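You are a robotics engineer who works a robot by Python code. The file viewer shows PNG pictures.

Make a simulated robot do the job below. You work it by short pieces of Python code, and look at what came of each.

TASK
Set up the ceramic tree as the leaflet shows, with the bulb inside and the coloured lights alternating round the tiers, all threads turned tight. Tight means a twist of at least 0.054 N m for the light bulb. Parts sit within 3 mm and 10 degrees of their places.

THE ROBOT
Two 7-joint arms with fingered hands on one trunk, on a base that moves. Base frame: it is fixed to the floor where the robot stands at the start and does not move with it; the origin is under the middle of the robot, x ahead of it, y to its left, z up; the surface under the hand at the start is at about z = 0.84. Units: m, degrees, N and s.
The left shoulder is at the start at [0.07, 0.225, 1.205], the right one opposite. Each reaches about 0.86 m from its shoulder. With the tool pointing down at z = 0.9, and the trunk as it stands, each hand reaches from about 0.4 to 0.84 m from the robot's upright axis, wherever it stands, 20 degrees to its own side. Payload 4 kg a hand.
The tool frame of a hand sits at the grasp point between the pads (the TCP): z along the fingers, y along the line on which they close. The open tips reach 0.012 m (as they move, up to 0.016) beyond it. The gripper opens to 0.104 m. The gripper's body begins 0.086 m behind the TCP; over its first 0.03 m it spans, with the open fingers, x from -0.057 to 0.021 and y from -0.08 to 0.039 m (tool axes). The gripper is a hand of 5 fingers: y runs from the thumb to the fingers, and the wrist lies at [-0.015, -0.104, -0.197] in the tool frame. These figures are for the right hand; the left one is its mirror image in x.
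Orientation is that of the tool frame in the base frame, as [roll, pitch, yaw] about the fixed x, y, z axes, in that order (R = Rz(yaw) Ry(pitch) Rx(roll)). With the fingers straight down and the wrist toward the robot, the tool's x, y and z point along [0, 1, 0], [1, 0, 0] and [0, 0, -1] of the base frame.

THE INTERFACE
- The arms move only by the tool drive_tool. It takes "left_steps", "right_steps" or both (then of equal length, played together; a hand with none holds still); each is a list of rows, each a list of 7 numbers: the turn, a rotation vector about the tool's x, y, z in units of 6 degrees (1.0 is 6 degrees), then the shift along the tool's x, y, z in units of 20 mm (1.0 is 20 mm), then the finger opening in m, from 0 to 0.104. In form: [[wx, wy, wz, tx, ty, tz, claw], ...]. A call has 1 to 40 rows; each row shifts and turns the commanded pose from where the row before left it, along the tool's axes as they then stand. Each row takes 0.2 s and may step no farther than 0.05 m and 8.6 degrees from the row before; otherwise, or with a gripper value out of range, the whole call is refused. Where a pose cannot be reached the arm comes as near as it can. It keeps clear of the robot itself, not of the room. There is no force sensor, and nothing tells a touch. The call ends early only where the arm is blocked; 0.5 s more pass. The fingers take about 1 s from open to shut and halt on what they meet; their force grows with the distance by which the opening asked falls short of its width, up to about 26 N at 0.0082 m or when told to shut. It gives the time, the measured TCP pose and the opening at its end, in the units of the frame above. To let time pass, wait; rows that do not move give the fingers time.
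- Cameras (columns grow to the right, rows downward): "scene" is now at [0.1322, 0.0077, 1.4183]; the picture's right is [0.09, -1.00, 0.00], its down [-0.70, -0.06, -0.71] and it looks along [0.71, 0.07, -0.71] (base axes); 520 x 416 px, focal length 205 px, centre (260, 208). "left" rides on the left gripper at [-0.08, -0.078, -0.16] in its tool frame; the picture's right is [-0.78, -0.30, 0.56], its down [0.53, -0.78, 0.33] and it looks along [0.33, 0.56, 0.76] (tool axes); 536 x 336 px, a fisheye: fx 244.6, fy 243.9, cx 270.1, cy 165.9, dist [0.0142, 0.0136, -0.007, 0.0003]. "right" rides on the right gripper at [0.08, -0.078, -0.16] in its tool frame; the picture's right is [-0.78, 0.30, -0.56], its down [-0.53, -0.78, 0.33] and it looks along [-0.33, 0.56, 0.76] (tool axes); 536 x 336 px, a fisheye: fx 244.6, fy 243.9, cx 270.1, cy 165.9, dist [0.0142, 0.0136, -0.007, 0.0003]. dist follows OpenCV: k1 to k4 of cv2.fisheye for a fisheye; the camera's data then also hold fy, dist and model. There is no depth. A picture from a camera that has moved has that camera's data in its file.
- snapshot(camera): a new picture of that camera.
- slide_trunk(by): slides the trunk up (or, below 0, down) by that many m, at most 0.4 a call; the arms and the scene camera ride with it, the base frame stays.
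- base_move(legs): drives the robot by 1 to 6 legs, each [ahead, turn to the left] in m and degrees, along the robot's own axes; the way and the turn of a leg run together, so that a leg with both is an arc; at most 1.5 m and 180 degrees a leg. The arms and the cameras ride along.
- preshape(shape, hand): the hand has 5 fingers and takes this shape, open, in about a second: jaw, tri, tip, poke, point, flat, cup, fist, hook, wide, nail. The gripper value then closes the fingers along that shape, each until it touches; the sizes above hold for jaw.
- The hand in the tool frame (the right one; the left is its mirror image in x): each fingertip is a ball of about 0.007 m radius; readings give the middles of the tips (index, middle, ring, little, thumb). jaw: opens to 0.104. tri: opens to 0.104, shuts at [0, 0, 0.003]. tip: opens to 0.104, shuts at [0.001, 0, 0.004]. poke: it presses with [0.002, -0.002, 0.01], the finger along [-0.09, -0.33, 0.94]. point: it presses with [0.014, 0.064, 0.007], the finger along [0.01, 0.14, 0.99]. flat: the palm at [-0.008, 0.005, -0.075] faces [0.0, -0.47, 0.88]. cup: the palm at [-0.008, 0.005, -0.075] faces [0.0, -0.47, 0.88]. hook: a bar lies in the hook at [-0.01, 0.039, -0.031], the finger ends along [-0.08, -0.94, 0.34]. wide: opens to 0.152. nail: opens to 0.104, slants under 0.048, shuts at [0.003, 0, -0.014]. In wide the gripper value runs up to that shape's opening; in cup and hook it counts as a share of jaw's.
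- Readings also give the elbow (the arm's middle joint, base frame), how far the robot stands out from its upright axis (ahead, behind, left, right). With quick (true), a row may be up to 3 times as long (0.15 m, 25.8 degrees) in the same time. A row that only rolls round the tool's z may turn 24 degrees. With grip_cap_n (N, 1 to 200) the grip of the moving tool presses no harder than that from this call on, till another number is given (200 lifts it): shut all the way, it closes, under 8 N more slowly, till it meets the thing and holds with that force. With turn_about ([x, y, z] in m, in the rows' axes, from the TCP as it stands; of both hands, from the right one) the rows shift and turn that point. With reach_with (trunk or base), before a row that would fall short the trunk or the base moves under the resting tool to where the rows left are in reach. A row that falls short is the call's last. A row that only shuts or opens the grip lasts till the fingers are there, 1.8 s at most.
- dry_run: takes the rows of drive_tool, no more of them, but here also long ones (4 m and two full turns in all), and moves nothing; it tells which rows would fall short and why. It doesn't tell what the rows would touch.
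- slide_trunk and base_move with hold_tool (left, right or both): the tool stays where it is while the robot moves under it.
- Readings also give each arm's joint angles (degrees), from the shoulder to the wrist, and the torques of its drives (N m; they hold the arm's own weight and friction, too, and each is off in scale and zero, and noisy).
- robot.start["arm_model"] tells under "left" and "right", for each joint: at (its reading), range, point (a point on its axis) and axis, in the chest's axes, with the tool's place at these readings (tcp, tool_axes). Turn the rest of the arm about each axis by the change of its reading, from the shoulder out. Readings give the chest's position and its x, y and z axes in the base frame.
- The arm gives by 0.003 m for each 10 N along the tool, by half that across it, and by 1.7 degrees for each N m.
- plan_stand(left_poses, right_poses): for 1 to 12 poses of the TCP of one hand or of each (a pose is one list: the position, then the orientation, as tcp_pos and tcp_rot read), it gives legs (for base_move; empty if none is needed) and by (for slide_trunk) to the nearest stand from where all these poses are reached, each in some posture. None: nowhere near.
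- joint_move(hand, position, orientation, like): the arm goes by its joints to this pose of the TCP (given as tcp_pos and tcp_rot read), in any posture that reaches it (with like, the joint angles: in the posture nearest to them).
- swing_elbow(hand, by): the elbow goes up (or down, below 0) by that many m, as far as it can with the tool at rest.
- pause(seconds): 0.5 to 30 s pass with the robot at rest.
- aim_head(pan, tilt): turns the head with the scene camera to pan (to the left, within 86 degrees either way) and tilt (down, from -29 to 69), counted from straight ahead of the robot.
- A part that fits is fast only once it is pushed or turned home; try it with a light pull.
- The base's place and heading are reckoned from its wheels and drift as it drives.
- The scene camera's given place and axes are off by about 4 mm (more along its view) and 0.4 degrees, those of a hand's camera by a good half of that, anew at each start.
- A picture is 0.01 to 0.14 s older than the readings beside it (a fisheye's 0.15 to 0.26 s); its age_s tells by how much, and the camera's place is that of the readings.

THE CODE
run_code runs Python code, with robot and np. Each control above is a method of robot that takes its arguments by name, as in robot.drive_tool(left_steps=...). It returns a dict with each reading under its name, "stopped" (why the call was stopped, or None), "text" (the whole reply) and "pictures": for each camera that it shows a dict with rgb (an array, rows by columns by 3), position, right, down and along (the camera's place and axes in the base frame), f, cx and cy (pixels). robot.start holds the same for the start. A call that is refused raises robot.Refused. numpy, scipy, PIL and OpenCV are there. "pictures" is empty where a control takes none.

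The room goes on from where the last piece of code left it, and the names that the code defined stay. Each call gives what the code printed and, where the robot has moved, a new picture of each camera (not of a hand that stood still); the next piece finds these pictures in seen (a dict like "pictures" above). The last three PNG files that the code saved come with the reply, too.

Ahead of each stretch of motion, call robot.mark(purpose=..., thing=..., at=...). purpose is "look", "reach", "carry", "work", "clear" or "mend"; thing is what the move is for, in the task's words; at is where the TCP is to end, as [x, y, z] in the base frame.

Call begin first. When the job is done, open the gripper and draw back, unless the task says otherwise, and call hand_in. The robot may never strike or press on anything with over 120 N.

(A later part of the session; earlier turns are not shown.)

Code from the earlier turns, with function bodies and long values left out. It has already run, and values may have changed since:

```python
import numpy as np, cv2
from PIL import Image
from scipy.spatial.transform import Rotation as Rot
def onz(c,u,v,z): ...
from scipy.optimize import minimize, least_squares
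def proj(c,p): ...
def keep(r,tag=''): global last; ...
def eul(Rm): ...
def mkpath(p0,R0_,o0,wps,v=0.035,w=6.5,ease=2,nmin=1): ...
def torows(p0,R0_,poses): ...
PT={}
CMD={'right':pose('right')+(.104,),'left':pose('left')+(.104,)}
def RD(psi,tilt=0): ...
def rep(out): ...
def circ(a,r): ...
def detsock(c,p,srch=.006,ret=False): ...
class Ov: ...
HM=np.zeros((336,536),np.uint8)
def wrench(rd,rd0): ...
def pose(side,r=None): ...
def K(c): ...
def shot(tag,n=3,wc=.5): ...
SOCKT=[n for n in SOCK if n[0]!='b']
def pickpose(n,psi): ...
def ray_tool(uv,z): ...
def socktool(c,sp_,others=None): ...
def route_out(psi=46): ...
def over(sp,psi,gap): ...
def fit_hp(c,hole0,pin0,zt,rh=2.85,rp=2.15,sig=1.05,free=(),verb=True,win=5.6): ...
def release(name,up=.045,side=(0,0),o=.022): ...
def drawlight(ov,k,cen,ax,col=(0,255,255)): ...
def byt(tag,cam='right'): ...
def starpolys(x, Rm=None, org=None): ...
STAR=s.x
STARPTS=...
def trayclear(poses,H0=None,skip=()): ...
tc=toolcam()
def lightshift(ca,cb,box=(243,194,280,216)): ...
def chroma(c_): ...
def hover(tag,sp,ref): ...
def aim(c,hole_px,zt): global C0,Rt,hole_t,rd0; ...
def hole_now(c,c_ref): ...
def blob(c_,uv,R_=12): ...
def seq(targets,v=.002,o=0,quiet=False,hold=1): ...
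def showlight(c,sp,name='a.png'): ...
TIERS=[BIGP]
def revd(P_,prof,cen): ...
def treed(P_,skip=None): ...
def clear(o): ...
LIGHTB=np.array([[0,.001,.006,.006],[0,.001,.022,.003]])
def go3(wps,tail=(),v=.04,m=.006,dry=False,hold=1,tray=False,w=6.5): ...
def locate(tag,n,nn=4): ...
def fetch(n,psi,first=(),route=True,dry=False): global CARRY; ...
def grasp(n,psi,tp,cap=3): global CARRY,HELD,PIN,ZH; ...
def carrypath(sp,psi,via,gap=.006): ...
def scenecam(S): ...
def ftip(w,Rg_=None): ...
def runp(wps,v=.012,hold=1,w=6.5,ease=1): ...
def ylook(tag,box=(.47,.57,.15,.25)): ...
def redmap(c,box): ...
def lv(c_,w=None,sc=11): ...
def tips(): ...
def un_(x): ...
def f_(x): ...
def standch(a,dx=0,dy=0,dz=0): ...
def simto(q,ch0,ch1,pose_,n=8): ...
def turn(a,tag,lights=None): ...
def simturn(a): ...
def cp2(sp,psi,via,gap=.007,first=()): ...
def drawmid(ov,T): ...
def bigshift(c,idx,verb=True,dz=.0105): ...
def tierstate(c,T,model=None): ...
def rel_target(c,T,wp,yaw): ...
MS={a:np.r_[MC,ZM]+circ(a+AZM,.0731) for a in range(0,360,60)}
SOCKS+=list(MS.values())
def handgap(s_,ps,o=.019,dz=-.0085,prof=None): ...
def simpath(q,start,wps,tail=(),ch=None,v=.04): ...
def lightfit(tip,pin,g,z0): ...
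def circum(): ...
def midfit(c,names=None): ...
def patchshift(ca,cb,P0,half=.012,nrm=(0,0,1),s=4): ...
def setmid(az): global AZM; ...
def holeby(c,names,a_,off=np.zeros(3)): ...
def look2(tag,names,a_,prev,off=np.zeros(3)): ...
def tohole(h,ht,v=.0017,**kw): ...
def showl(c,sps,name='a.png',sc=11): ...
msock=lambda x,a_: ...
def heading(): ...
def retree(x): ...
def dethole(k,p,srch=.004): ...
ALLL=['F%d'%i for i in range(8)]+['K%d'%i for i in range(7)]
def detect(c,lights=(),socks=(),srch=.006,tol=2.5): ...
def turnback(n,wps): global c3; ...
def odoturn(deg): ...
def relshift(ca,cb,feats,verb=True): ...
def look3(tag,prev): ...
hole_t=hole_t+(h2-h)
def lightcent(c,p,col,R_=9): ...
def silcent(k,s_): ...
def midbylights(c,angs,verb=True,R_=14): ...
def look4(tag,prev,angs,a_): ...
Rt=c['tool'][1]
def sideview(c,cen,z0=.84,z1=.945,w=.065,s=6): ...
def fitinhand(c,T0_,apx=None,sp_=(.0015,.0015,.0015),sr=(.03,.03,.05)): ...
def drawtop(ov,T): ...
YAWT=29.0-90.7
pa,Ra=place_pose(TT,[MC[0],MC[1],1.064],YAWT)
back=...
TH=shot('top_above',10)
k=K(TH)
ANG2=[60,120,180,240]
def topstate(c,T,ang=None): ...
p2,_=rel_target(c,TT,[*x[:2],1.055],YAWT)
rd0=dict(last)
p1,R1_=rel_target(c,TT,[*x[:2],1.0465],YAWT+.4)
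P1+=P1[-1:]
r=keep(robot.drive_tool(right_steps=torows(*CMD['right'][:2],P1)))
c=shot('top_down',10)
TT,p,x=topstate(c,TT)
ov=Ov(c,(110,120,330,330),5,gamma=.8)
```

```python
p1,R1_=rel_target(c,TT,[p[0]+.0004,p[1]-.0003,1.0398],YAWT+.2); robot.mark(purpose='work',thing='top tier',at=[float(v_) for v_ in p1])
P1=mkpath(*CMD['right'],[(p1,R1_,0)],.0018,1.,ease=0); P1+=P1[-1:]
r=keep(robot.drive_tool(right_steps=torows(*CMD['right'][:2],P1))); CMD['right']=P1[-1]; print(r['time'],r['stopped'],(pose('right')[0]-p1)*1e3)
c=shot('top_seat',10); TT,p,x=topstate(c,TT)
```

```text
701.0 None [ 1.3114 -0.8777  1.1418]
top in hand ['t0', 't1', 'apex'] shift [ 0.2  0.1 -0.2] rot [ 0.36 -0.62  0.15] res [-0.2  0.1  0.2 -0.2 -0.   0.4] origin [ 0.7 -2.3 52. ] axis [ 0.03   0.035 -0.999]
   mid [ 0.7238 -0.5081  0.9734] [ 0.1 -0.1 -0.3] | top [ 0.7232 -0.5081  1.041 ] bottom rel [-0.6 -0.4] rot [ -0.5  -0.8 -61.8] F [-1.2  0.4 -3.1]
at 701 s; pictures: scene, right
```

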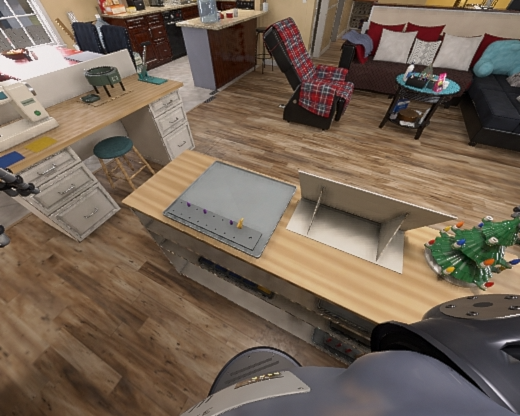

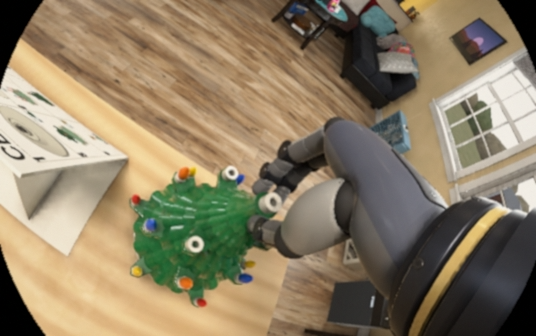

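```python
p,Rr,_=CMD['right']; robot.mark(purpose='clear',thing='top tier',at=[float(v_) for v_ in p+[-.01,0,.05]]); CARRY=np.zeros((0,4))
poses=[(p+[0,0,.0007],Rr,.036),(p+[0,0,.0015],Rr,.036),(p+[0,0,.002],Rr,.036)]
poses+=mkpath(poses[-1][0],Rr,.036,[(p+[0,0,.035],Rr,.036),(p+[-.008,.002,.05],RD(4),.034)],.014); poses+=poses[-1:]
r=keep(robot.drive_tool(right_steps=torows(p,Rr,poses))); CMD['right']=poses[-1]; print(r['time'],r['stopped'],pose('right')[0],r['right_opening'])
c=shot('top_set',10); x=midbylights(c,ANG2,R_=9); k=K(c); ZT=1.042
for a_ in (29,149,269):
    s_=np.r_[x[:2],ZT]+circ(a_,.048); q=detsock(k,s_,.005); print(a_,None if q is None else ((onz(k,*q,ZT)-s_)*1e3).round(1))
ov=Ov(c,(110,120,330,330),5,gamma=.8)
for a_ in (29,149,269): ov.hc(k,np.r_[x[:2],ZT]+circ(a_,.048),.0072)
ov.hc(k,np.r_[x[:2],ZT+.0657],.0072); Image.fromarray(ov.im).save('a.png')
```

```text
704.0 None [ 0.716  -0.5082  1.1435] 0.0347
mid by lights [ 0.7235 -0.5081  0.9744] [ 0.09 -0.05 -0.27] res [-0.2  0.2 -0.  -0.1 -0.  -0.3  0.2  0.2]
29 [-0.7  0.5  0. ]
149 [-1.  -0.1  0. ]
269 None
at 704 s; pictures: scene, right, a.png
```

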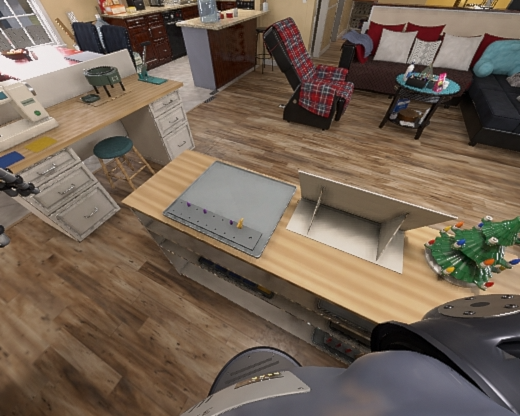

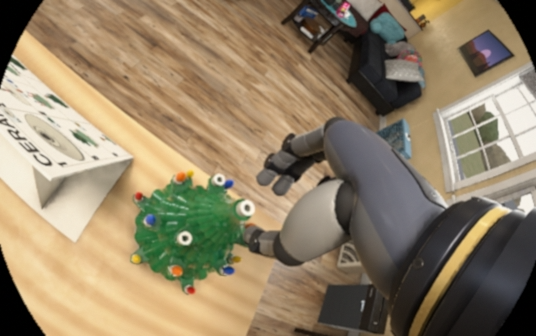

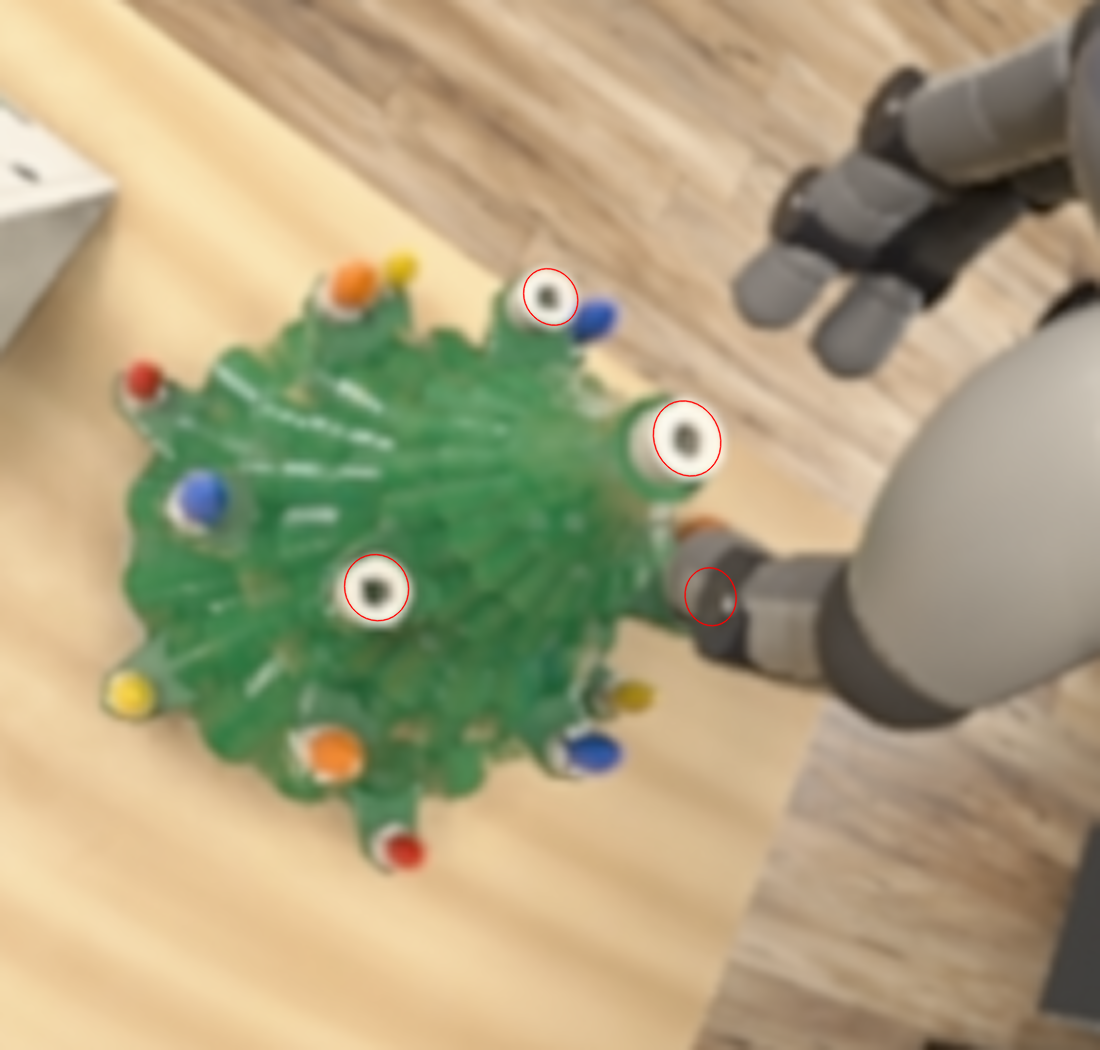

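```python
TCN=np.array([.7224,-.5075]); AZT=29.5
TIERS.append(np.array([[0,1.024],[.039,1.024],[.039,1.029],[.029,1.046],[.021,1.062],[.0105,1.082],[.0105,1.099],[.0075,1.099],[.0075,1.108],[0,1.108]]))
TS={a_:np.r_[TCN,ZT]+circ(a_-30+AZT,.048) for a_ in (30,150,270)}; SOCKS+=list(TS.values()); SOCKT[:]=[]
PIN=np.array([0,.0005]); ZH=.005; s_=TS[30]
for rel in range(-180,180,15):
    D=handgap(s_,rel+AZT); i=np.argsort(D)[:2]; print(rel,[(int(j),round(D[j]*1e3)) for j in i],end=' | ')
print()
o,P_=simpath(last['right_joint angles'],CMD['right'],[([.64,-.495,1.12],RD(18),.03),([.568,-.445,1.04],RD(34),.025)]+route_out()+[([.505,.28,.93],RD(50),.022)]); print(rep(o)); qn=o[-1]['q']; st_=P_[-1]
CARRY=LIGHTB
for a_,s_ in TS.items():
    SKIP=s_; print('socket',a_,s_.round(3))
    for ps in range(-45,121,15):
        if handgap(s_,ps).min()<.003: continue
        via=[([.57,-.45,1.06],RD((46*2+ps)/3),0),([.65,-.49 if a_!=270 else -.55,1.135 if a_==30 else 1.11],RD((46+ps*3)/4),0)]+([([.745,-.485,1.145],RD(ps),0)] if a_==30 else [])
        wps,tail=cp2(s_,ps,via,first=[([.505,.22,.96],RD(48),0)]); o,P_=simpath(qn,st_,wps,tail+[((over(s_,ps,-.0085)+(0,)),.008)]); print('  ',ps,len(P_),rep(o),o[-1]['q'].round().tolist())
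CARRY=np.zeros((0,4)); SKIP=None
```

```text
-180 [(7, -6), (6, -4)] | -165 [(7, -9), (6, -7)] | -150 [(6, -6), (7, -4)] | -135 [(12, -6), (10, -4)] | -120 [(14, -7), (10, -7)] | -105 [(14, -19), (10, -3)] | -90 [(14, -9), (15, -8)] | -75 [(15, -7), (11, 3)] | -60 [(15, 2), (11, 7)] | -45 [(17, 5), (18, 7)] | -30 [(18, 1), (17, 2)] | -15 [(20, -6), (18, -4)] | 0 [(20, -11), (19, -7)] | 15 [(20, -7), (18, -4)] | 30 [(18, 1), (17, 1)] | 45 [(17, 5), (18, 6)] | 60 [(17, 9), (18, 13)] | 75 [(0, 12), (17, 13)] | 90 [(0, 8), (1, 14)] | 105 [(0, 5), (1, 8)] | 120 [(0, 2), (1, 2)] | 135 [(1, -3), (0, 0)] | 150 [(1, -7), (2, -6)] | 165 [(2, -8), (1, -7)] | 
elb 62 fore 82 wr 92 cam 169 hand 66 tree 22 | err 0 15:53 16:141 -108:-50 81:138 -25:26 -76:22 49:138 step 12
socket 30 [ 0.764 -0.484  1.042]
   -15 36 elb 62 fore 82 wr 96 cam 92 hand 65 tree 4 | err 0 -10:57 17:144 -107:-46 83:139 -51:26 -80:17 49:170 step 14 [-10.0, 126.0, -64.0, 89.0, -8.0, 2.0, 169.0]
   75 35 elb 62 fore 82 wr 96 cam 175 hand 60 tree 4 | err 0 6:76 17:140 -110:-46 34:139 -57:26 -80:90 49:132 step 17 [66.0, 94.0, -90.0, 34.0, -32.0, 83.0, 81.0]
   90 35 elb 62 fore 82 wr 95 cam 187 hand 60 tree 9 | err 6 6:78 17:140 -111:-46 10:139 -74:26 -80:108 49:132 step 25 [57.0, 81.0, -52.0, 10.0, -63.0, 103.0, 65.0]
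   105 36 elb 62 fore 82 wr 94 cam 187 hand 58 tree 9 | err 30 6:117 17:139 -134:-46 24:139 -65:26 -80:112 49:132 step 37 [106.0, 86.0, -134.0, 24.0, -33.0, 101.0, 56.0]
   120 37 elb 62 fore 82 wr 94 cam 186 hand 57 tree 8 | err 58 1:79 17:138 -110:-8 31:139 -56:26 -80:111 49:130 step 45 [1.0, 89.0, -9.0, 31.0, -56.0, 111.0, 49.0]
socket 150 [ 0.681 -0.483  1.042]
   90 32 elb 62 fore 82 wr 96 cam 187 hand 58 tree 3 | err 0 6:80 17:140 -110:-46 58:139 -57:26 -80:89 49:130 step 21 [80.0, 109.0, -98.0, 58.0, -41.0, 84.0, 76.0]
   105 34 elb 62 fore 82 wr 95 cam 187 hand 58 tree 4 | err 0 6:79 17:139 -110:-46 51:139 -56:26 -80:99 49:131 step 20 [77.0, 103.0, -96.0, 51.0, -42.0, 94.0, 63.0]
socket 270 [ 0.722 -0.555  1.042]
   -45 37 elb 62 fore 82 wr 96 cam 122 hand 61 tree 4 | err 0 -27:48 17:143 -105:-46 84:139 -48:27 -80:5 49:171 step 14 [-27.0, 132.0, -69.0, 91.0, 27.0, 1.0, 170.0]
   -30 36 elb 62 fore 82 wr 96 cam 111 hand 61 tree 8 | err 0 -8:50 17:143 -106:-46 83:139 -49:26 -80:11 49:170 step 14 [-8.0, 128.0, -75.0, 91.0, 3.0, -0.0, 170.0]
   -15 34 elb 62 fore 82 wr 96 cam 111 hand 60 tree 8 | err 0 6:54 17:143 -106:-46 84:139 -50:26 -80:20 49:170 step 14 [14.0, 124.0, -82.0, 88.0, -22.0, 5.0, 169.0]
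   0 33 elb 62 fore 82 wr 96 cam 121 hand 60 tree 8 | err 0 6:59 17:143 -106:-46 83:139 -52:26 -80:29 49:161 step 14 [42.0, 123.0, -91.0, 83.0, -39.0, 18.0, 160.0]
   15 33 elb 62 fore 82 wr 96 cam 140 hand 59 tree 4 | err 0 6:65 17:143 -107:-46 76:139 -53:26 -80:40 49:143 step 14 [61.0, 121.0, -96.0, 76.0, -41.0, 32.0, 141.0]
at 704 s; pictures: none, as the robot has not moved
```

```python
print(STAR, (STARPTS*1e3).round().astype(int).tolist())
for ps in range(-30,121,10):
    pg,Rg=pickpose('K6',ps); print(ps,end=''); trayclear([(pg,Rg,.019)],skip=('K6',))
c_=byt('top_open'); k=K(c_); u,v=proj(k,np.array([.5088,.2175,.884])).round().astype(int); ov=Ov(c_,(u-45,v-60,u+45,v+30),9,gamma=.8)
for P_ in starpolys(STAR): ov.line(k,np.vstack([P_,P_[:1]]),(255,0,0))
Image.fromarray(ov.im).save('a.png')
```

```text
[509.1796 217.7891  26.7382  24.1304   8.1239   8.9312   7.2081   8.8642   0.014    7.3604] [[509, 218, 905, 4], [489, 218, 890, 4], [496, 218, 867, 4], [521, 218, 867, 4], [529, 218, 890, 4], [509, 218, 884, 11]]
-30   nearest thing -7 mm (0, (np.int64(10), np.int64(9))) lowest knuckle 0.8617 cam [0.48  0.37  1.033]
-20   nearest thing -6 mm (0, (np.int64(14), np.int64(4))) lowest knuckle 0.8617 cam [0.462 0.363 1.033]
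-10   nearest thing -8 mm (0, (np.int64(14), np.int64(4))) lowest knuckle 0.8617 cam [0.444 0.354 1.033]
0   nearest thing -3 mm (0, (np.int64(14), np.int64(4))) lowest knuckle 0.8617 cam [0.429 0.341 1.033]
10   nearest thing 2 mm (0, (np.int64(14), np.int64(8))) lowest knuckle 0.8617 cam [0.416 0.326 1.033]
20   nearest thing 3 mm (0, (np.int64(14), np.int64(8))) lowest knuckle 0.8617 cam [0.406 0.309 1.033]
30   nearest thing 8 mm (0, (np.int64(14), np.int64(8))) lowest knuckle 0.8617 cam [0.398 0.291 1.033]
40   nearest thing 10 mm (0, (np.int64(19), np.int64(5))) lowest knuckle 0.8617 cam [0.395 0.272 1.033]
50   nearest thing 6 mm (0, (np.int64(19), np.int64(5))) lowest knuckle 0.8617 cam [0.394 0.252 1.033]
60   nearest thing 3 mm (0, (np.int64(19), np.int64(5))) lowest knuckle 0.8617 cam [0.397 0.232 1.033]
70   nearest thing -0 mm (0, (np.int64(18), np.int64(9))) lowest knuckle 0.8617 cam [0.404 0.213 1.033]
80   nearest thing -3 mm (0, (np.int64(18), np.int64(9))) lowest knuckle 0.8617 cam [0.413 0.196 1.033]
90   nearest thing -6 mm (0, (np.int64(19), np.int64(4))) lowest knuckle 0.8617 cam [0.426 0.181 1.033]
100   nearest thing -5 mm (0, (np.int64(19), np.int64(4))) lowest knuckle 0.8617 cam [0.441 0.168 1.033]
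110   nearest thing -2 mm (0, (np.int64(18), np.int64(9))) lowest knuckle 0.8617 cam [0.458 0.158 1.033]
120   nearest thing 2 mm (0, (np.int64(18), np.int64(9))) lowest knuckle 0.8617 cam [0.476 0.15  1.033]
at 704 s; pictures: a.png
```

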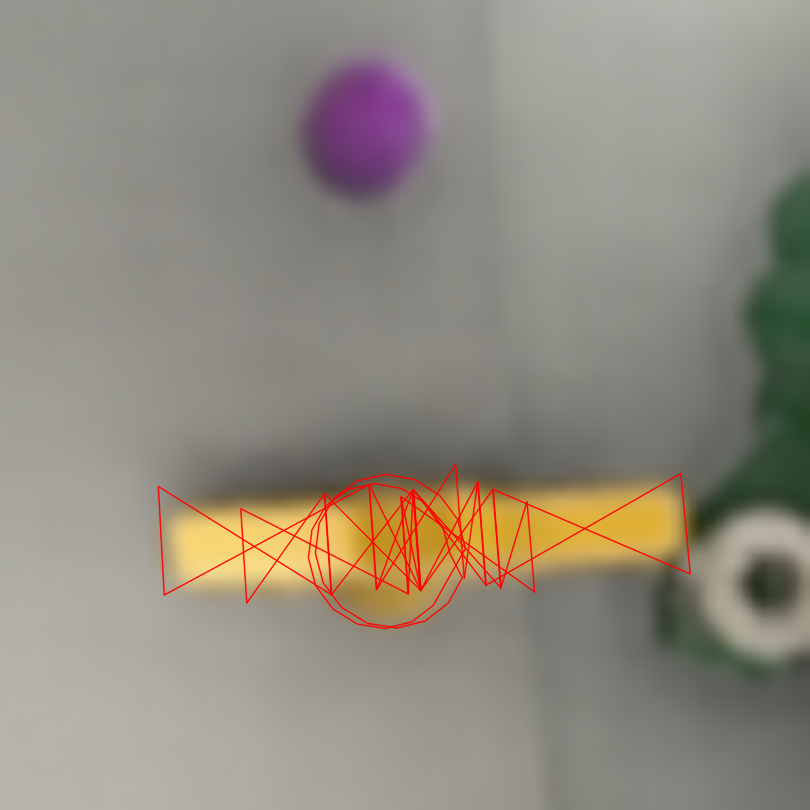

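```python
n='K6'; psi=37; pg,Rg=pickpose(n,psi); robot.mark(purpose='reach',thing='purple light',at=[float(v_) for v_ in pg]); CARRY=np.zeros((0,4))
r=go3([([.64,-.495,1.125],RD(18),.03),([.568,-.445,1.045],RD(34),.025)]+route_out()+[(pg+[0,-.035,.075],Rg,.021),(pg+[0,0,.045],Rg,.021),(pg+[0,0,.024],Rg,.021)],tray=(n,))
c,tp,e=locate('pre'+n,n)
```

```text
28 rows every row is in reach | elb 65 fore 85 wr 92 cam 170 hand 65 tree 23 | err 0 15:53 15:141 -108:-50 81:137 -25:25 -85:22 61:138 step 12
   nearest thing 18 mm (7, (np.int64(18), np.int64(5))) lowest knuckle 0.8857 cam [0.395 0.277 1.057]
t 710.1  pos [0.5069 0.2593 0.8976] err [-0.1 -0.2  0.9] open 0.0216 q [47.0, 16.5, -63.8, 80.7, 15.1, -74.7, 64.5]
pnp n 15 d mm [-0.4 -0.  -1.4] deg [ 0.01 -0.04  0.07] rms px 0.34
   K6 in tool [-0.8  0.7 27.4]
at 710 s; pictures: scene, right
```

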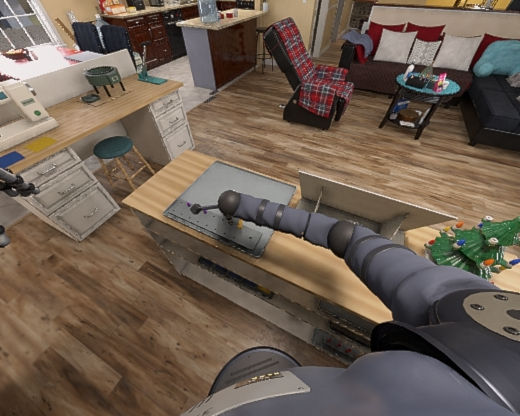

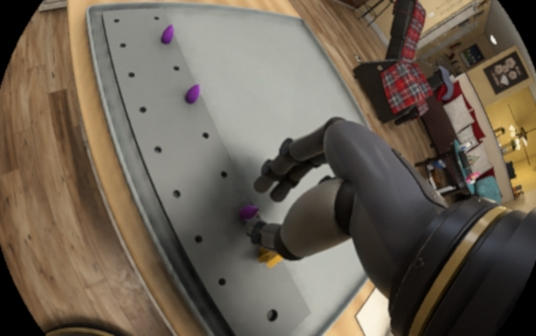

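```python
for n_ in ALLL: PT['h'+n_][2]=.8572
c,tp,e=locate('pre'+n,n); a=150; sp=TS[a]; DEST=sp+[0,0,.016]; c2=grasp(n,psi,tp,cap=7)
```

```text
pnp n 15 d mm [-0.3  0.  -0.9] deg [ 0.01 -0.03  0.08] rms px 0.27
   K6 in tool [-0.8  0.6 27.9]
5 rows every row is in reach | elb 97 fore 117 wr 168 cam 286 hand 188 tree 200 | err 0 46:47 15:16 -65:-64 77:80 13:15 -74:-72 65:66 step 1
t 711.2  pos [0.5063 0.2582 0.873 ] err [-0.7 -1.3  0.3] open 0.0216 q [45.4, 15.5, -64.3, 77.5, 13.3, -71.9, 65.5]
pnp n 13 d mm [-0.5  0.5  1.1] deg [ 0.06 -0.03 -0.02] rms px 0.25
   K6 in tool [-0.7  1.   6. ]
t 712.7 open 0.0046 tips [[8.4, 8.1, 4.1], [-7.3, 10.1, 3.6], [0.1, -10.4, 3.0]] 
pnp n 12 d mm [-0.4  0.5 -0.5] deg [ 0.04 -0.03 -0.03] rms px 0.13
   K6 in tool [-0.5  1.   4.6]
t 714.6 stopped None pos [0.5071 0.2582 0.9068] err mm [ 0.1 -1.3  0.1] deg [ 0.   0.1 -0.1] open 0.0045 q [47.7, 16.9, -63.7, 81.9, 15.8, -76.3, 64.9]
   tips [[8.4, 8.1, 4.1], [-7.3, 10.1, 3.6], [-0.7, -10.9, 2.9]] held [-0.6  1. ] 5.3
at 715 s; pictures: scene, right, a.png
```

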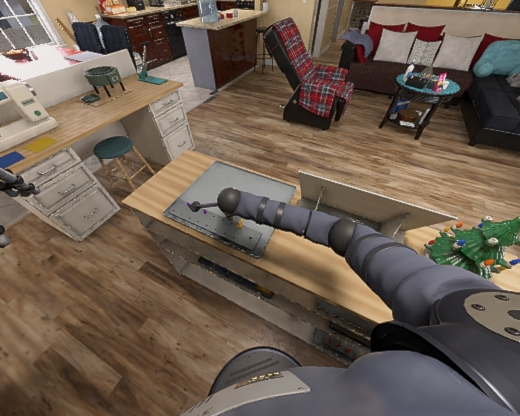

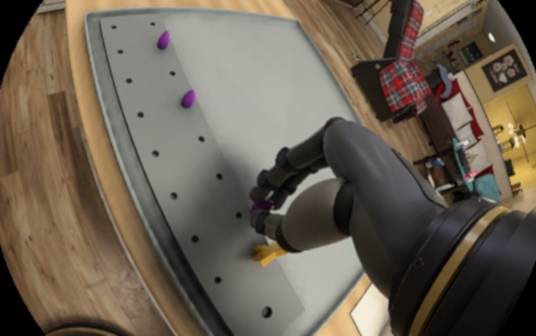

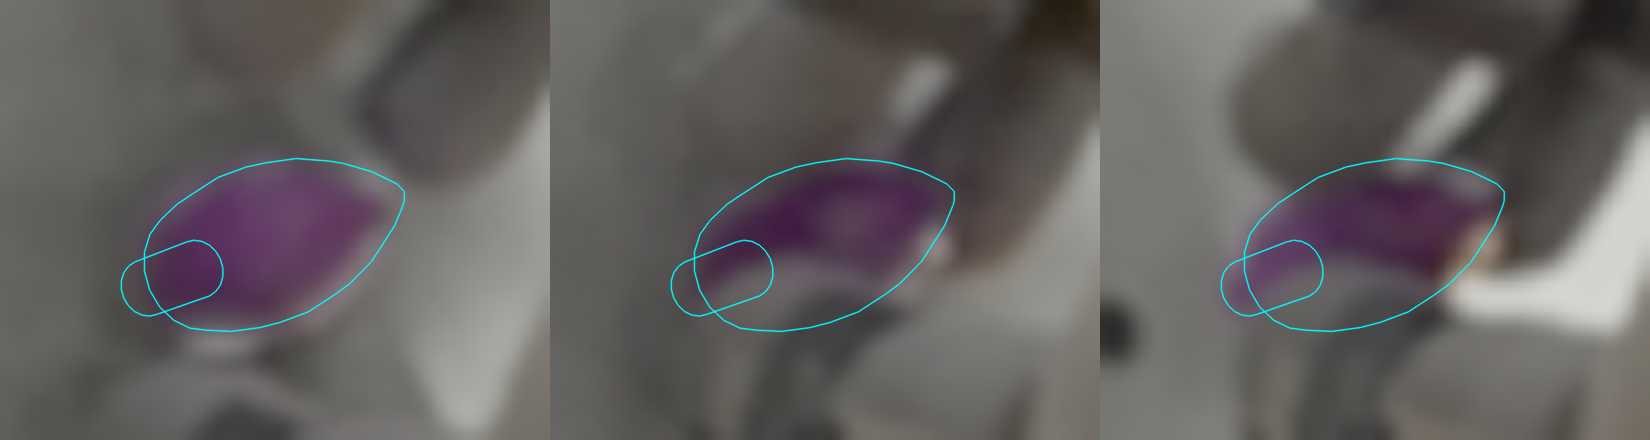

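```python
SKIP=sp; PIN=np.array([-.0003,.0006]); ZH=.005; ps=101
print([(p_,round(1e3*handgap(sp,p_,.017).min(),1)) for p_ in range(95,112,2)])
via=[([.565,-.44,1.045],RD(63),0),([.63,-.472,1.11],RD(90),0)]
wps,tail=cp2(sp,ps,via,gap=.008,first=[([.507,.257,.94],RD(39),0),([.508,.205,.966],RD(43),0)])
o=go3(wps,tail,v=.038,dry=True); print([round(1e3*clear(x)['tree']) for x in o][-14:]); print([x['p'].round(3).tolist() for x in o[:5]])
r=go3(wps,tail,v=.038)
H0,st=hover('h_'+n,sp,c2); print(last['right_opening'],(np.array(last['right_fingertips'])[[0,1,4]]*1e3).round(1).tolist(),circum())
```

```text
[(95, np.float64(6.1)), (97, np.float64(7.0)), (99, np.float64(6.5)), (101, np.float64(6.0)), (103, np.float64(5.5)), (105, np.float64(5.0)), (107, np.float64(4.5)), (109, np.float64(4.1)), (111, np.float64(3.6))]
34 rows every row is in reach | elb 52 fore 72 wr 95 cam 186 hand 58 tree 13 | err 0 14:74 17:138 -110:-54 53:139 -47:26 -82:95 60:121 step 16
[94, 89, 86, 79, 71, 62, 48, 28, 18, 17, 17, 15, 13, 13]
[[0.507, 0.259, 0.916], [0.507, 0.256, 0.943], [0.508, 0.225, 0.962], [0.508, 0.189, 0.966], [0.509, 0.152, 0.965]]
34 rows every row is in reach | elb 52 fore 72 wr 95 cam 186 hand 58 tree 13 | err 0 14:74 17:138 -110:-54 53:139 -47:26 -82:95 60:121 step 16
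t 721.8  pos [ 0.6797 -0.4853  1.0756] err [-1.2 -1.6  1.1] open 0.0034 q [60.6, 105.8, -86.0, 53.3, -34.6, 90.5, 64.8]
plate [-1.1 -1.   0. ] 0.96 gap 8.5 pred hole px [248.5 211.7] pin px [250.4 210.9]
0.0034 [[9.2, 6.2, 4.0], [-9.6, 8.9, 4.7], [-0.2, -9.8, 2.9]] [-1.0726  1.4739]
at 722 s; pictures: scene, right, a.png
```

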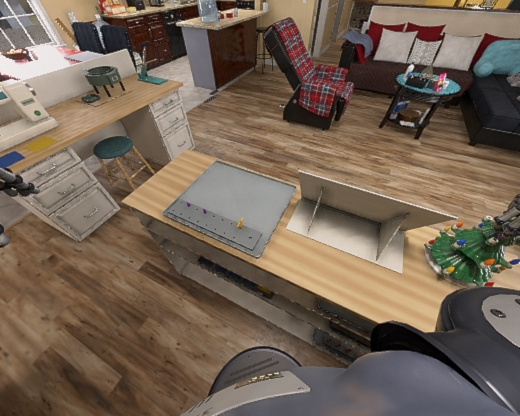

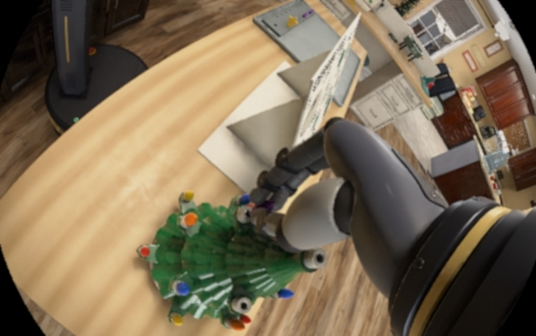

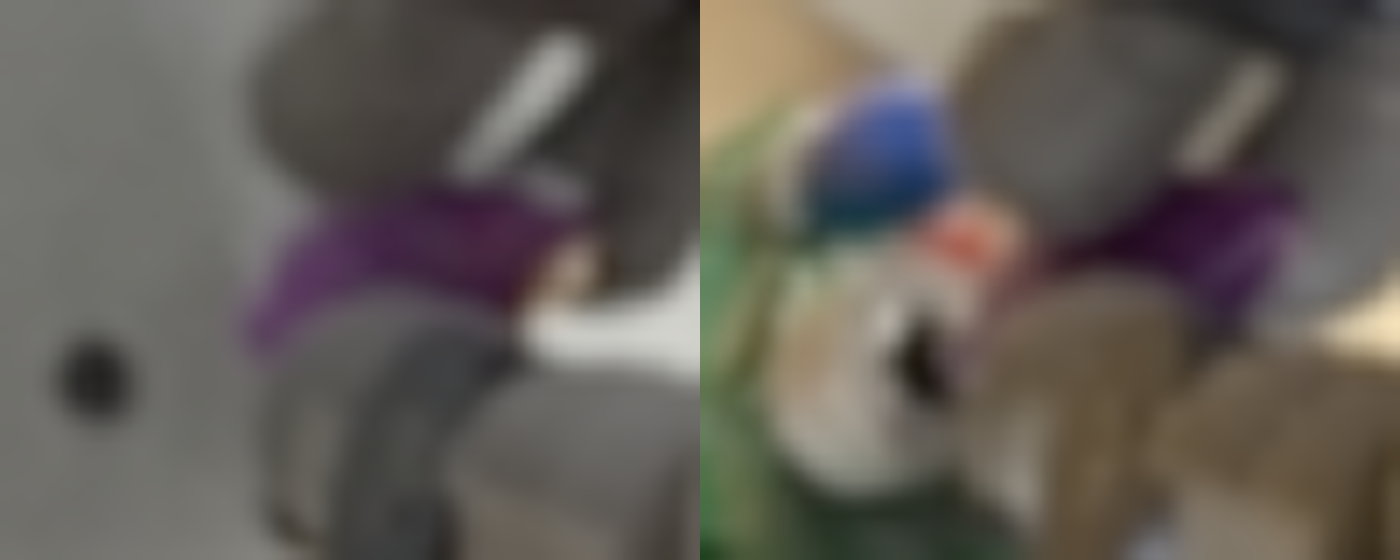

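```python
H0=shot('h2_'+n,16); k=K(H0)
def topfit(c,feats=('apex',270,30),verb=True,x0=None):
    k=K(c); M={a_:circ(a_-30+AZT,.048) for a_ in (30,150,270)}; M['apex']=np.array([0,0,.0657]); obs={}
    x0=np.r_[TCN,ZT,0,0,0] if x0 is None else x0
    for n_ in feats:
        w=x0[:3]+Rot.from_rotvec(x0[3:]).as_matrix()@M[n_]; uv=proj(k,w).round().astype(int)
        if 3<uv[0]<533 and 3<uv[1]<333 and not HM[uv[1],uv[0]]:
            q=detsock(k,w,.005)
            if q is not None: obs[n_]=q
    f=lambda y:np.r_[np.concatenate([(proj(k,y[:3]+Rot.from_rotvec(y[3:]).as_matrix()@M[n_])-q)/.15 for n_,q in obs.items()]),y[3:5]/.004,y[5]/.012,(y[2]-ZT)/.0012]
    s=least_squares(f,x0,x_scale=.001)
    if verb: print('top',list(obs),s.x[:3].round(4),np.degrees(s.x[3:]).round(2),'res',(s.fun[:-4]*.15).round(1))
    return s.x
tsock=lambda x,a_:x[:3]+Rot.from_rotvec(x[3:]).as_matrix()@circ(a_-30+AZT,.048)
x=topfit(H0); st=socktool(H0,tsock(x,150)); zt=st[2]; print(st*1e3,proj(tc,st))
x1=fit_hp(H0,np.array([247.8,212.8]),np.array([251.8,212.5]),zt,rh=3,rp=2.3,sig=.95,win=4.6)
box=(236,194,280,224); ov=Ov(H0,box,20,gamma=.6); h=ray_tool(x1[:2],zt); ov.hc(tc,h,.003); ov.hc(tc,h,.0072)
cen,ax=lightfit([275,201.8],[251.7,212.5],circum(),6.3); drawlight(ov,tc,cen,ax)
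Image.fromarray(np.hstack([Ov(H0,box,20,gamma=.6).im,ov.im])).save('a.png'); print(h*1e3)
```

```text
top [270] [ 0.7241 -0.5087  1.042 ] [-0.  0.  0.] res [ 0. -0.]
[-2.6843  0.4482 33.0366] [247.8846 213.9306]
hole [248.25 213.64] pin [250.65 212.82] r [3.   2.3  0.95] rms 8.5
light [-1.47  0.75  6.48  0.02  0.05] [-0.  -0.3 -0.  -0.2 -0.3 -0.6  0.2] tilt 3.1 pin end [-1.8 -0.1 24.2]
[-2.9243  0.8816 33.0366]
at 722 s; pictures: a.png
```

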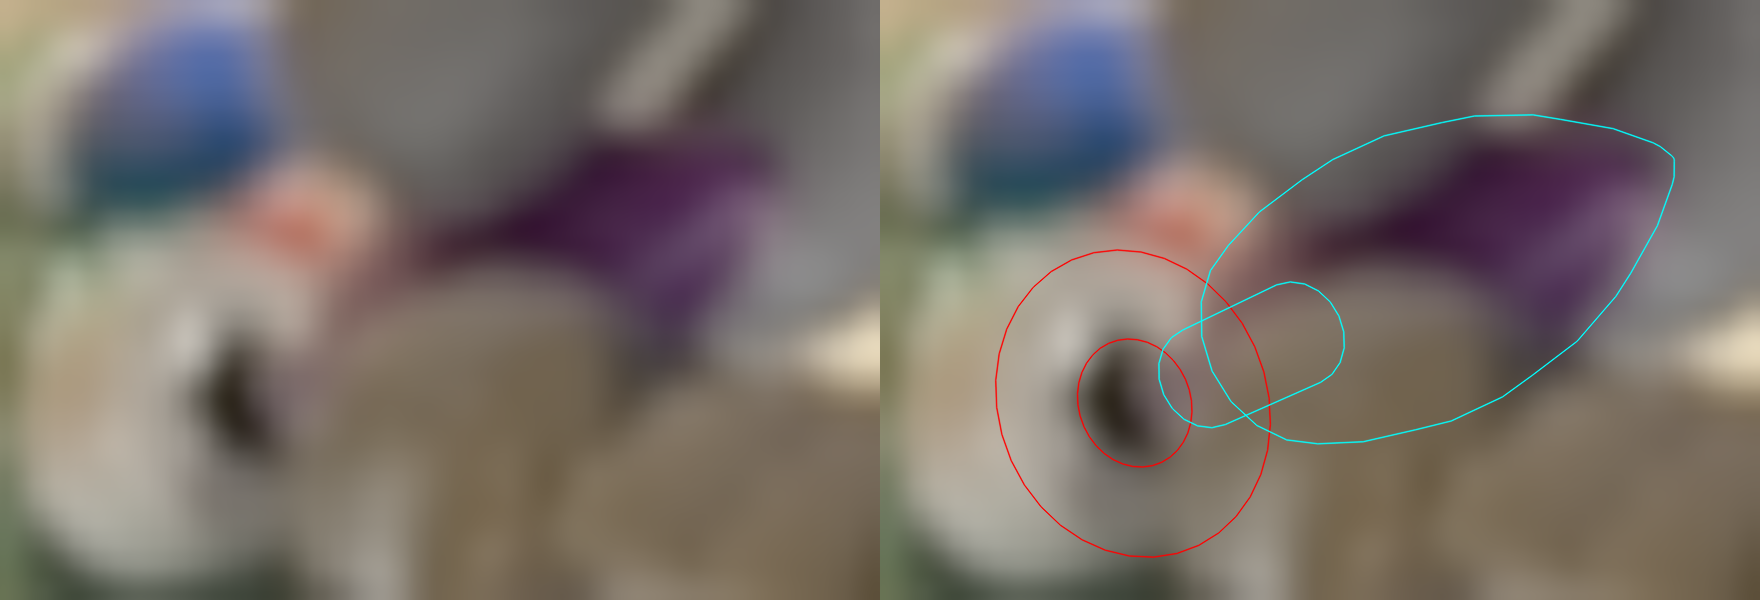

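```python
FEAT=[(tsock(x,270),.009),(np.r_[x[:2],1.1077],.008),(MS[180]+[0.001,0,.008],.013),(MS[240]+[0.001,0,.008],.013)]
aim(H0,x1[:2],zt); pin_t=ray_tool([251.1,212.7],.0243); c=H0
p=CMD['right'][0]; d=Rt@(hole_t-pin_t-[0,0,.004]); seq([p+d*[1.15,1.15,.5],p+d*[1.15,1.15,1]],v=.0025); c,h=look3('in_'+n,H0); print(pin_t*1e3)
```

```text
t 722.9  pos [ 0.6825 -0.4843  1.0695] err [ 0.3 -2.6 -0.3]
   scene shift [ 0.01 -0.17 -0.18] res [ 0.  -0.1 -0.  -0.  -0.1  0.1  0.1 -0. ]
   hole in tool [-1.  -0.9 28.2] px [248.4 213.4] F [-0.5  0.5 -0.3] open 0.0028 [-1.1  1.5]
[-1.4432 -0.6798 24.3   ]
at 723 s; pictures: scene, right, a.png
```

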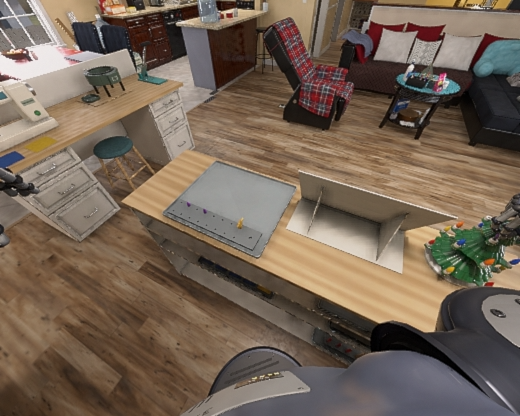

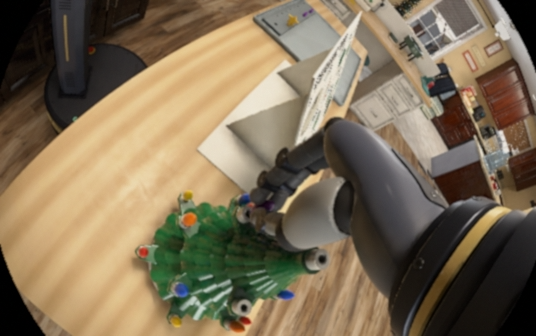

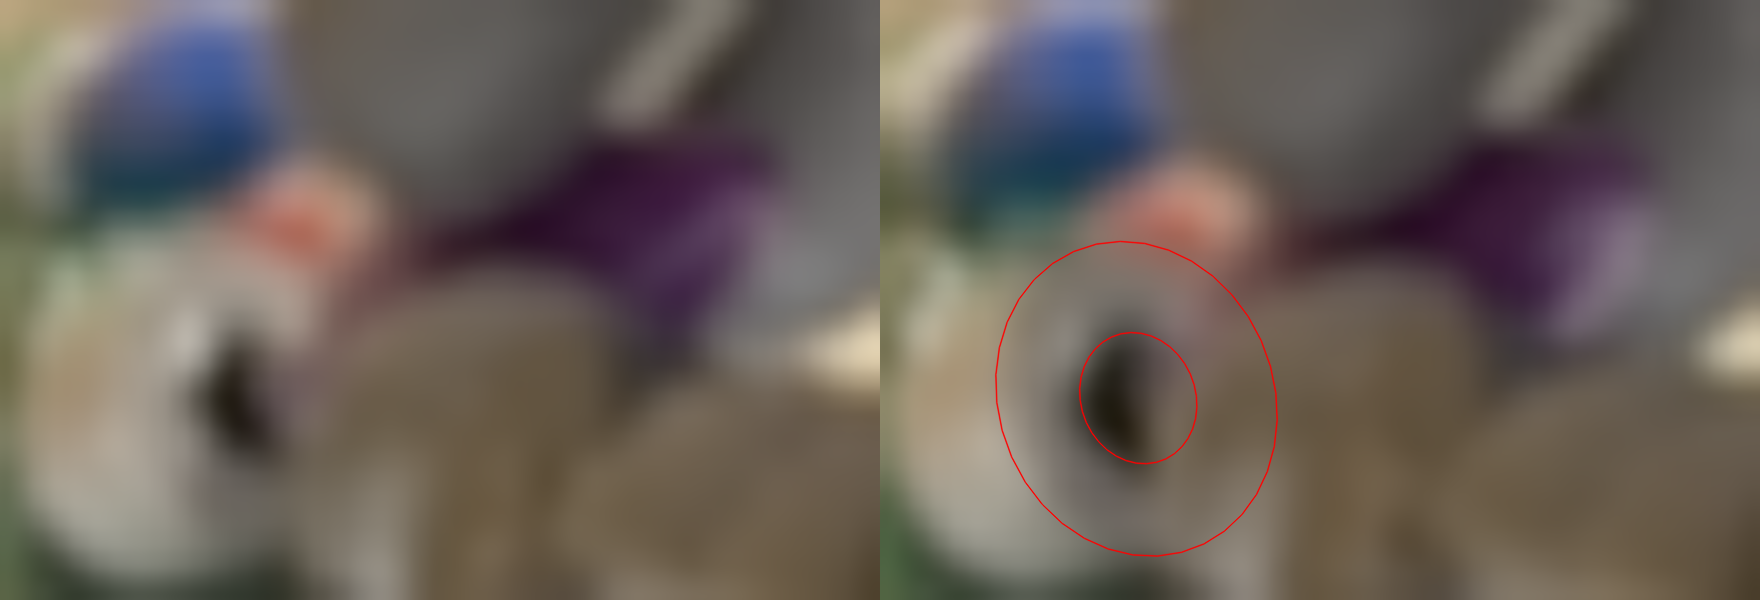

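```python
rd0=dict(last); tohole(h,[-.0013,-.0007,.0213],v=.0018); prev=c; c,h=look3('in2_'+n,prev); print(lightshift(prev,c,(256,196,280,212)))
```

```text
t 724.1  err [-0.1 -1.9  0.6]
   scene shift [ 0.41  0.11 -1.43] res [ 0.7 -0.1 -0.3  0.1 -0.4  0.  -0.  -0.1]
   hole in tool [-1.1 -1.  22.3] px [251.8 212.4] F [ 0.3  0.2 -0.7] open 0.0029 [-1.   1.4]
(array([0.43, 0.21]), np.float32(-0.2), 0.975)
at 724 s; pictures: scene, right, a.png
```

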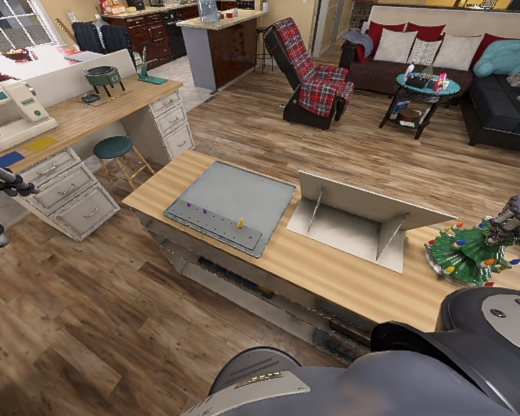

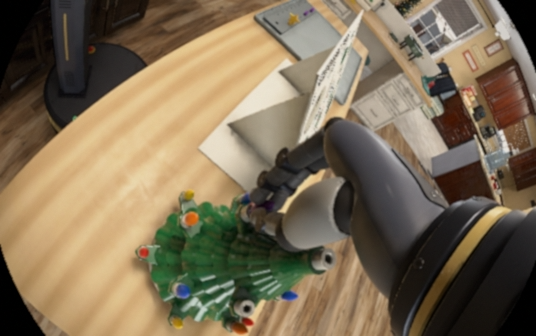

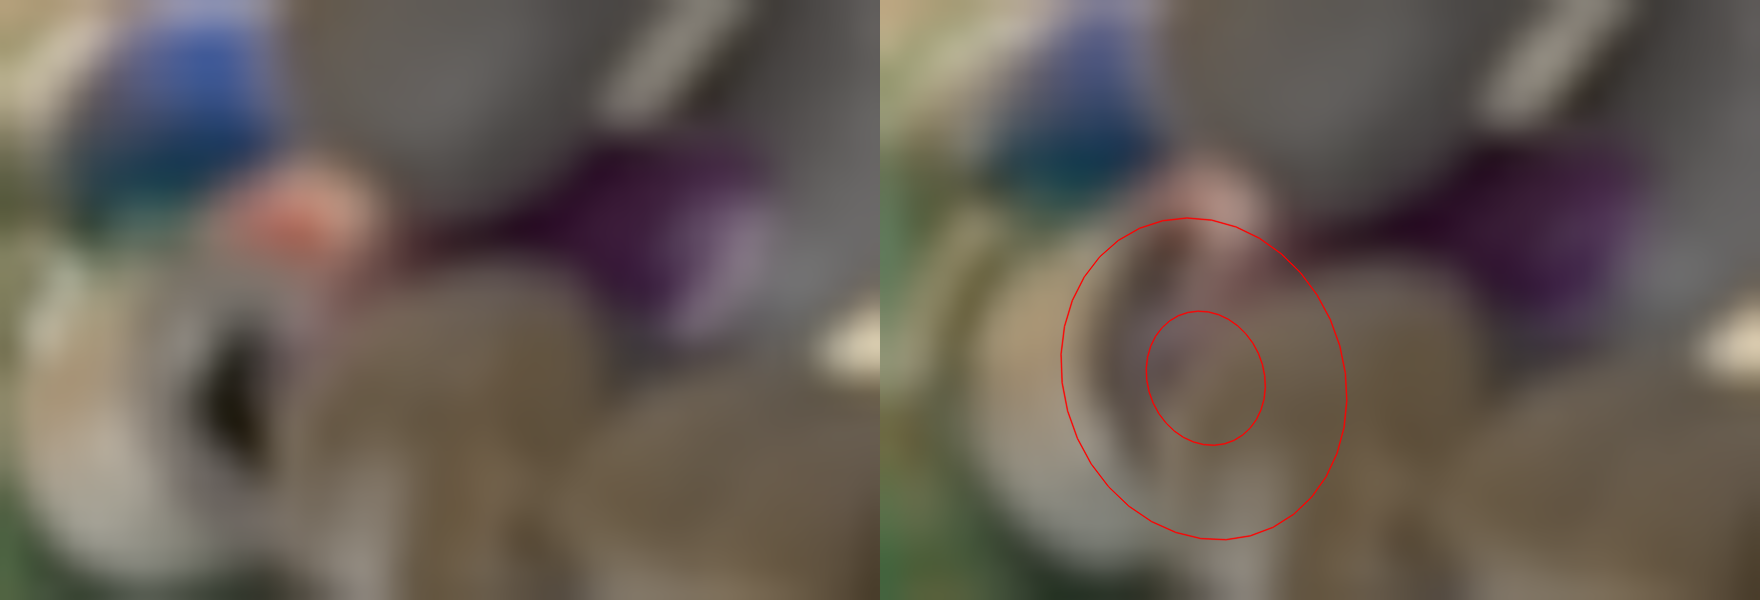

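```python
robot.mark(purpose='work',thing='purple light',at=[float(v_) for v_ in sp+[0,0,.016]])
tohole(h,[-.0012,0,.018],v=.0015); prev=c; c,h=look3('seat_'+n,prev); print(lightshift(prev,c,(256,196,280,212)))
for P0,hf in FEAT: print(patchshift(H0,c,P0,hf))
```

```text
t 724.9  err [ 0.4 -0.6  2.6]
   scene shift [0.68 0.37 0.17] res [ 0.4  0.  -0.3  0.1 -0.2 -0.   0.2 -0.1]
   hole in tool [-1.1  0.  18. ] px [254.7 210.5] F [ 0.2 -0.5 -0.3] open 0.0029 [-1.   1.4]
(array([0.08, 0.09]), np.float32(0.7), 0.984)
(array([0.37, 0.38], dtype=float32), 0.92)
(array([1.19, 0.37], dtype=float32), 0.922)
(array([0.93, 0.43], dtype=float32), 0.924)
(array([0.57, 0.48], dtype=float32), 0.951)
at 725 s; pictures: scene, right, a.png
```

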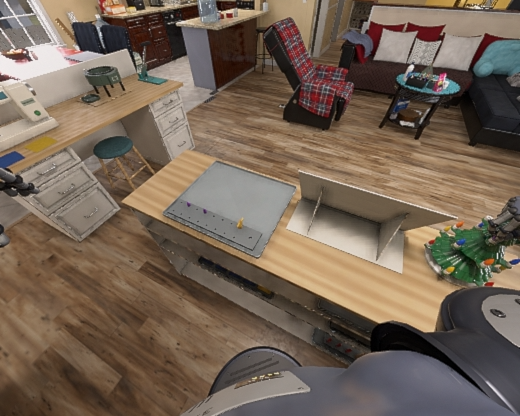

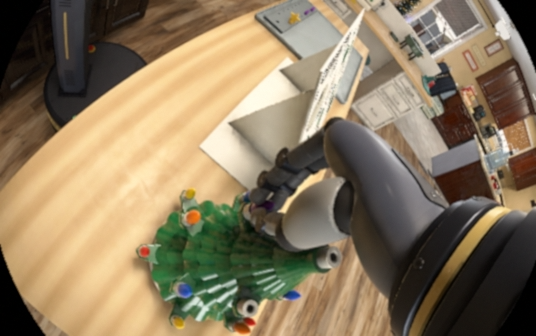

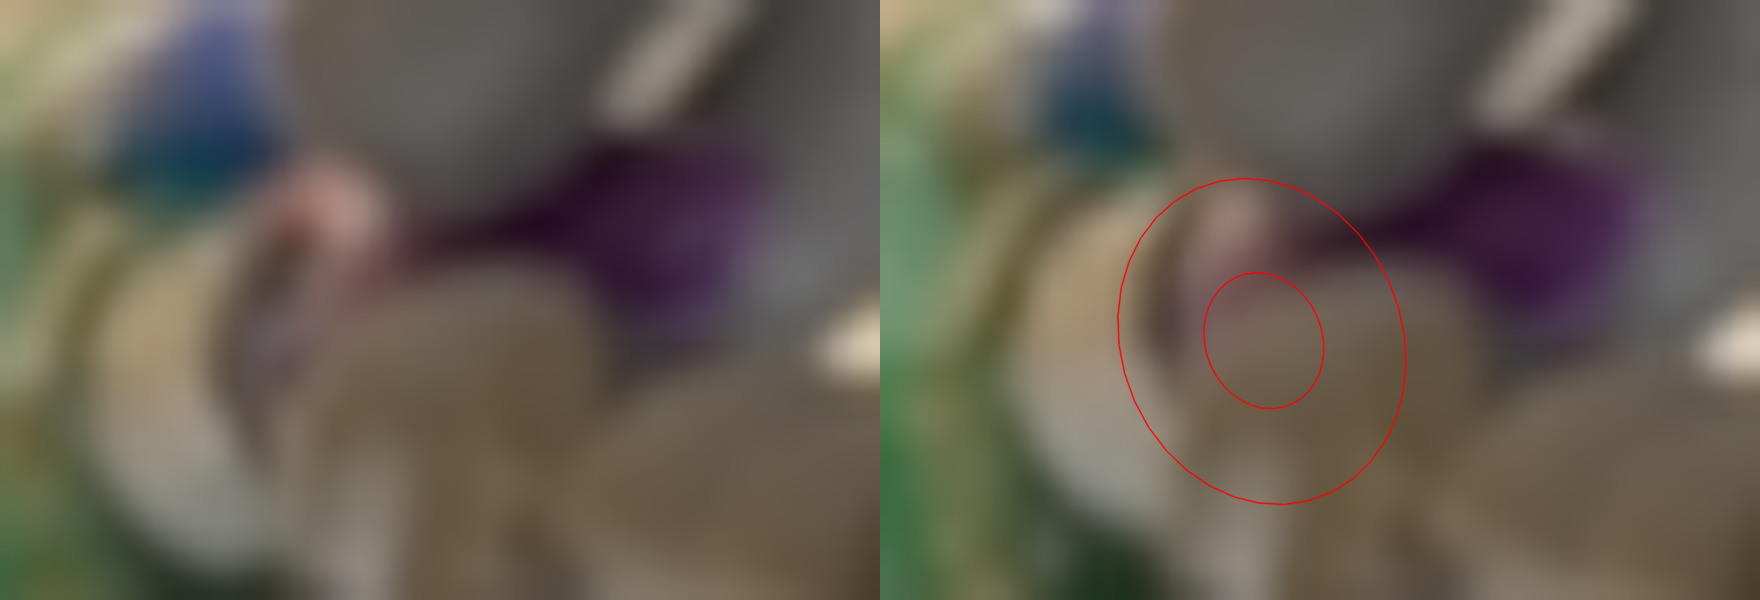

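```python
seq([CMD['right'][0]+[0,0,-.0014]],v=.0015,hold=0)
c=release('purple light',up=.05,side=(-.025,.0),o=.0175); CARRY=np.zeros((0,4)); c=shot('done2',8); x=topfit(c); showl(c,[tsock(x,150)],sc=16)
```

```text
t 725.5  pos [ 0.6826 -0.4838  1.058 ] err [ 0.6 -0.9  0.9]
t 727.6  [ 0.6559 -0.4837  1.108 ] 0.0178
top ['apex', 270] [ 0.7219 -0.5081  1.0421] [ 0.06  0.06 -0.41] res [-0. -0.  0.  0.]
at 728 s; pictures: scene, right, a.png
```

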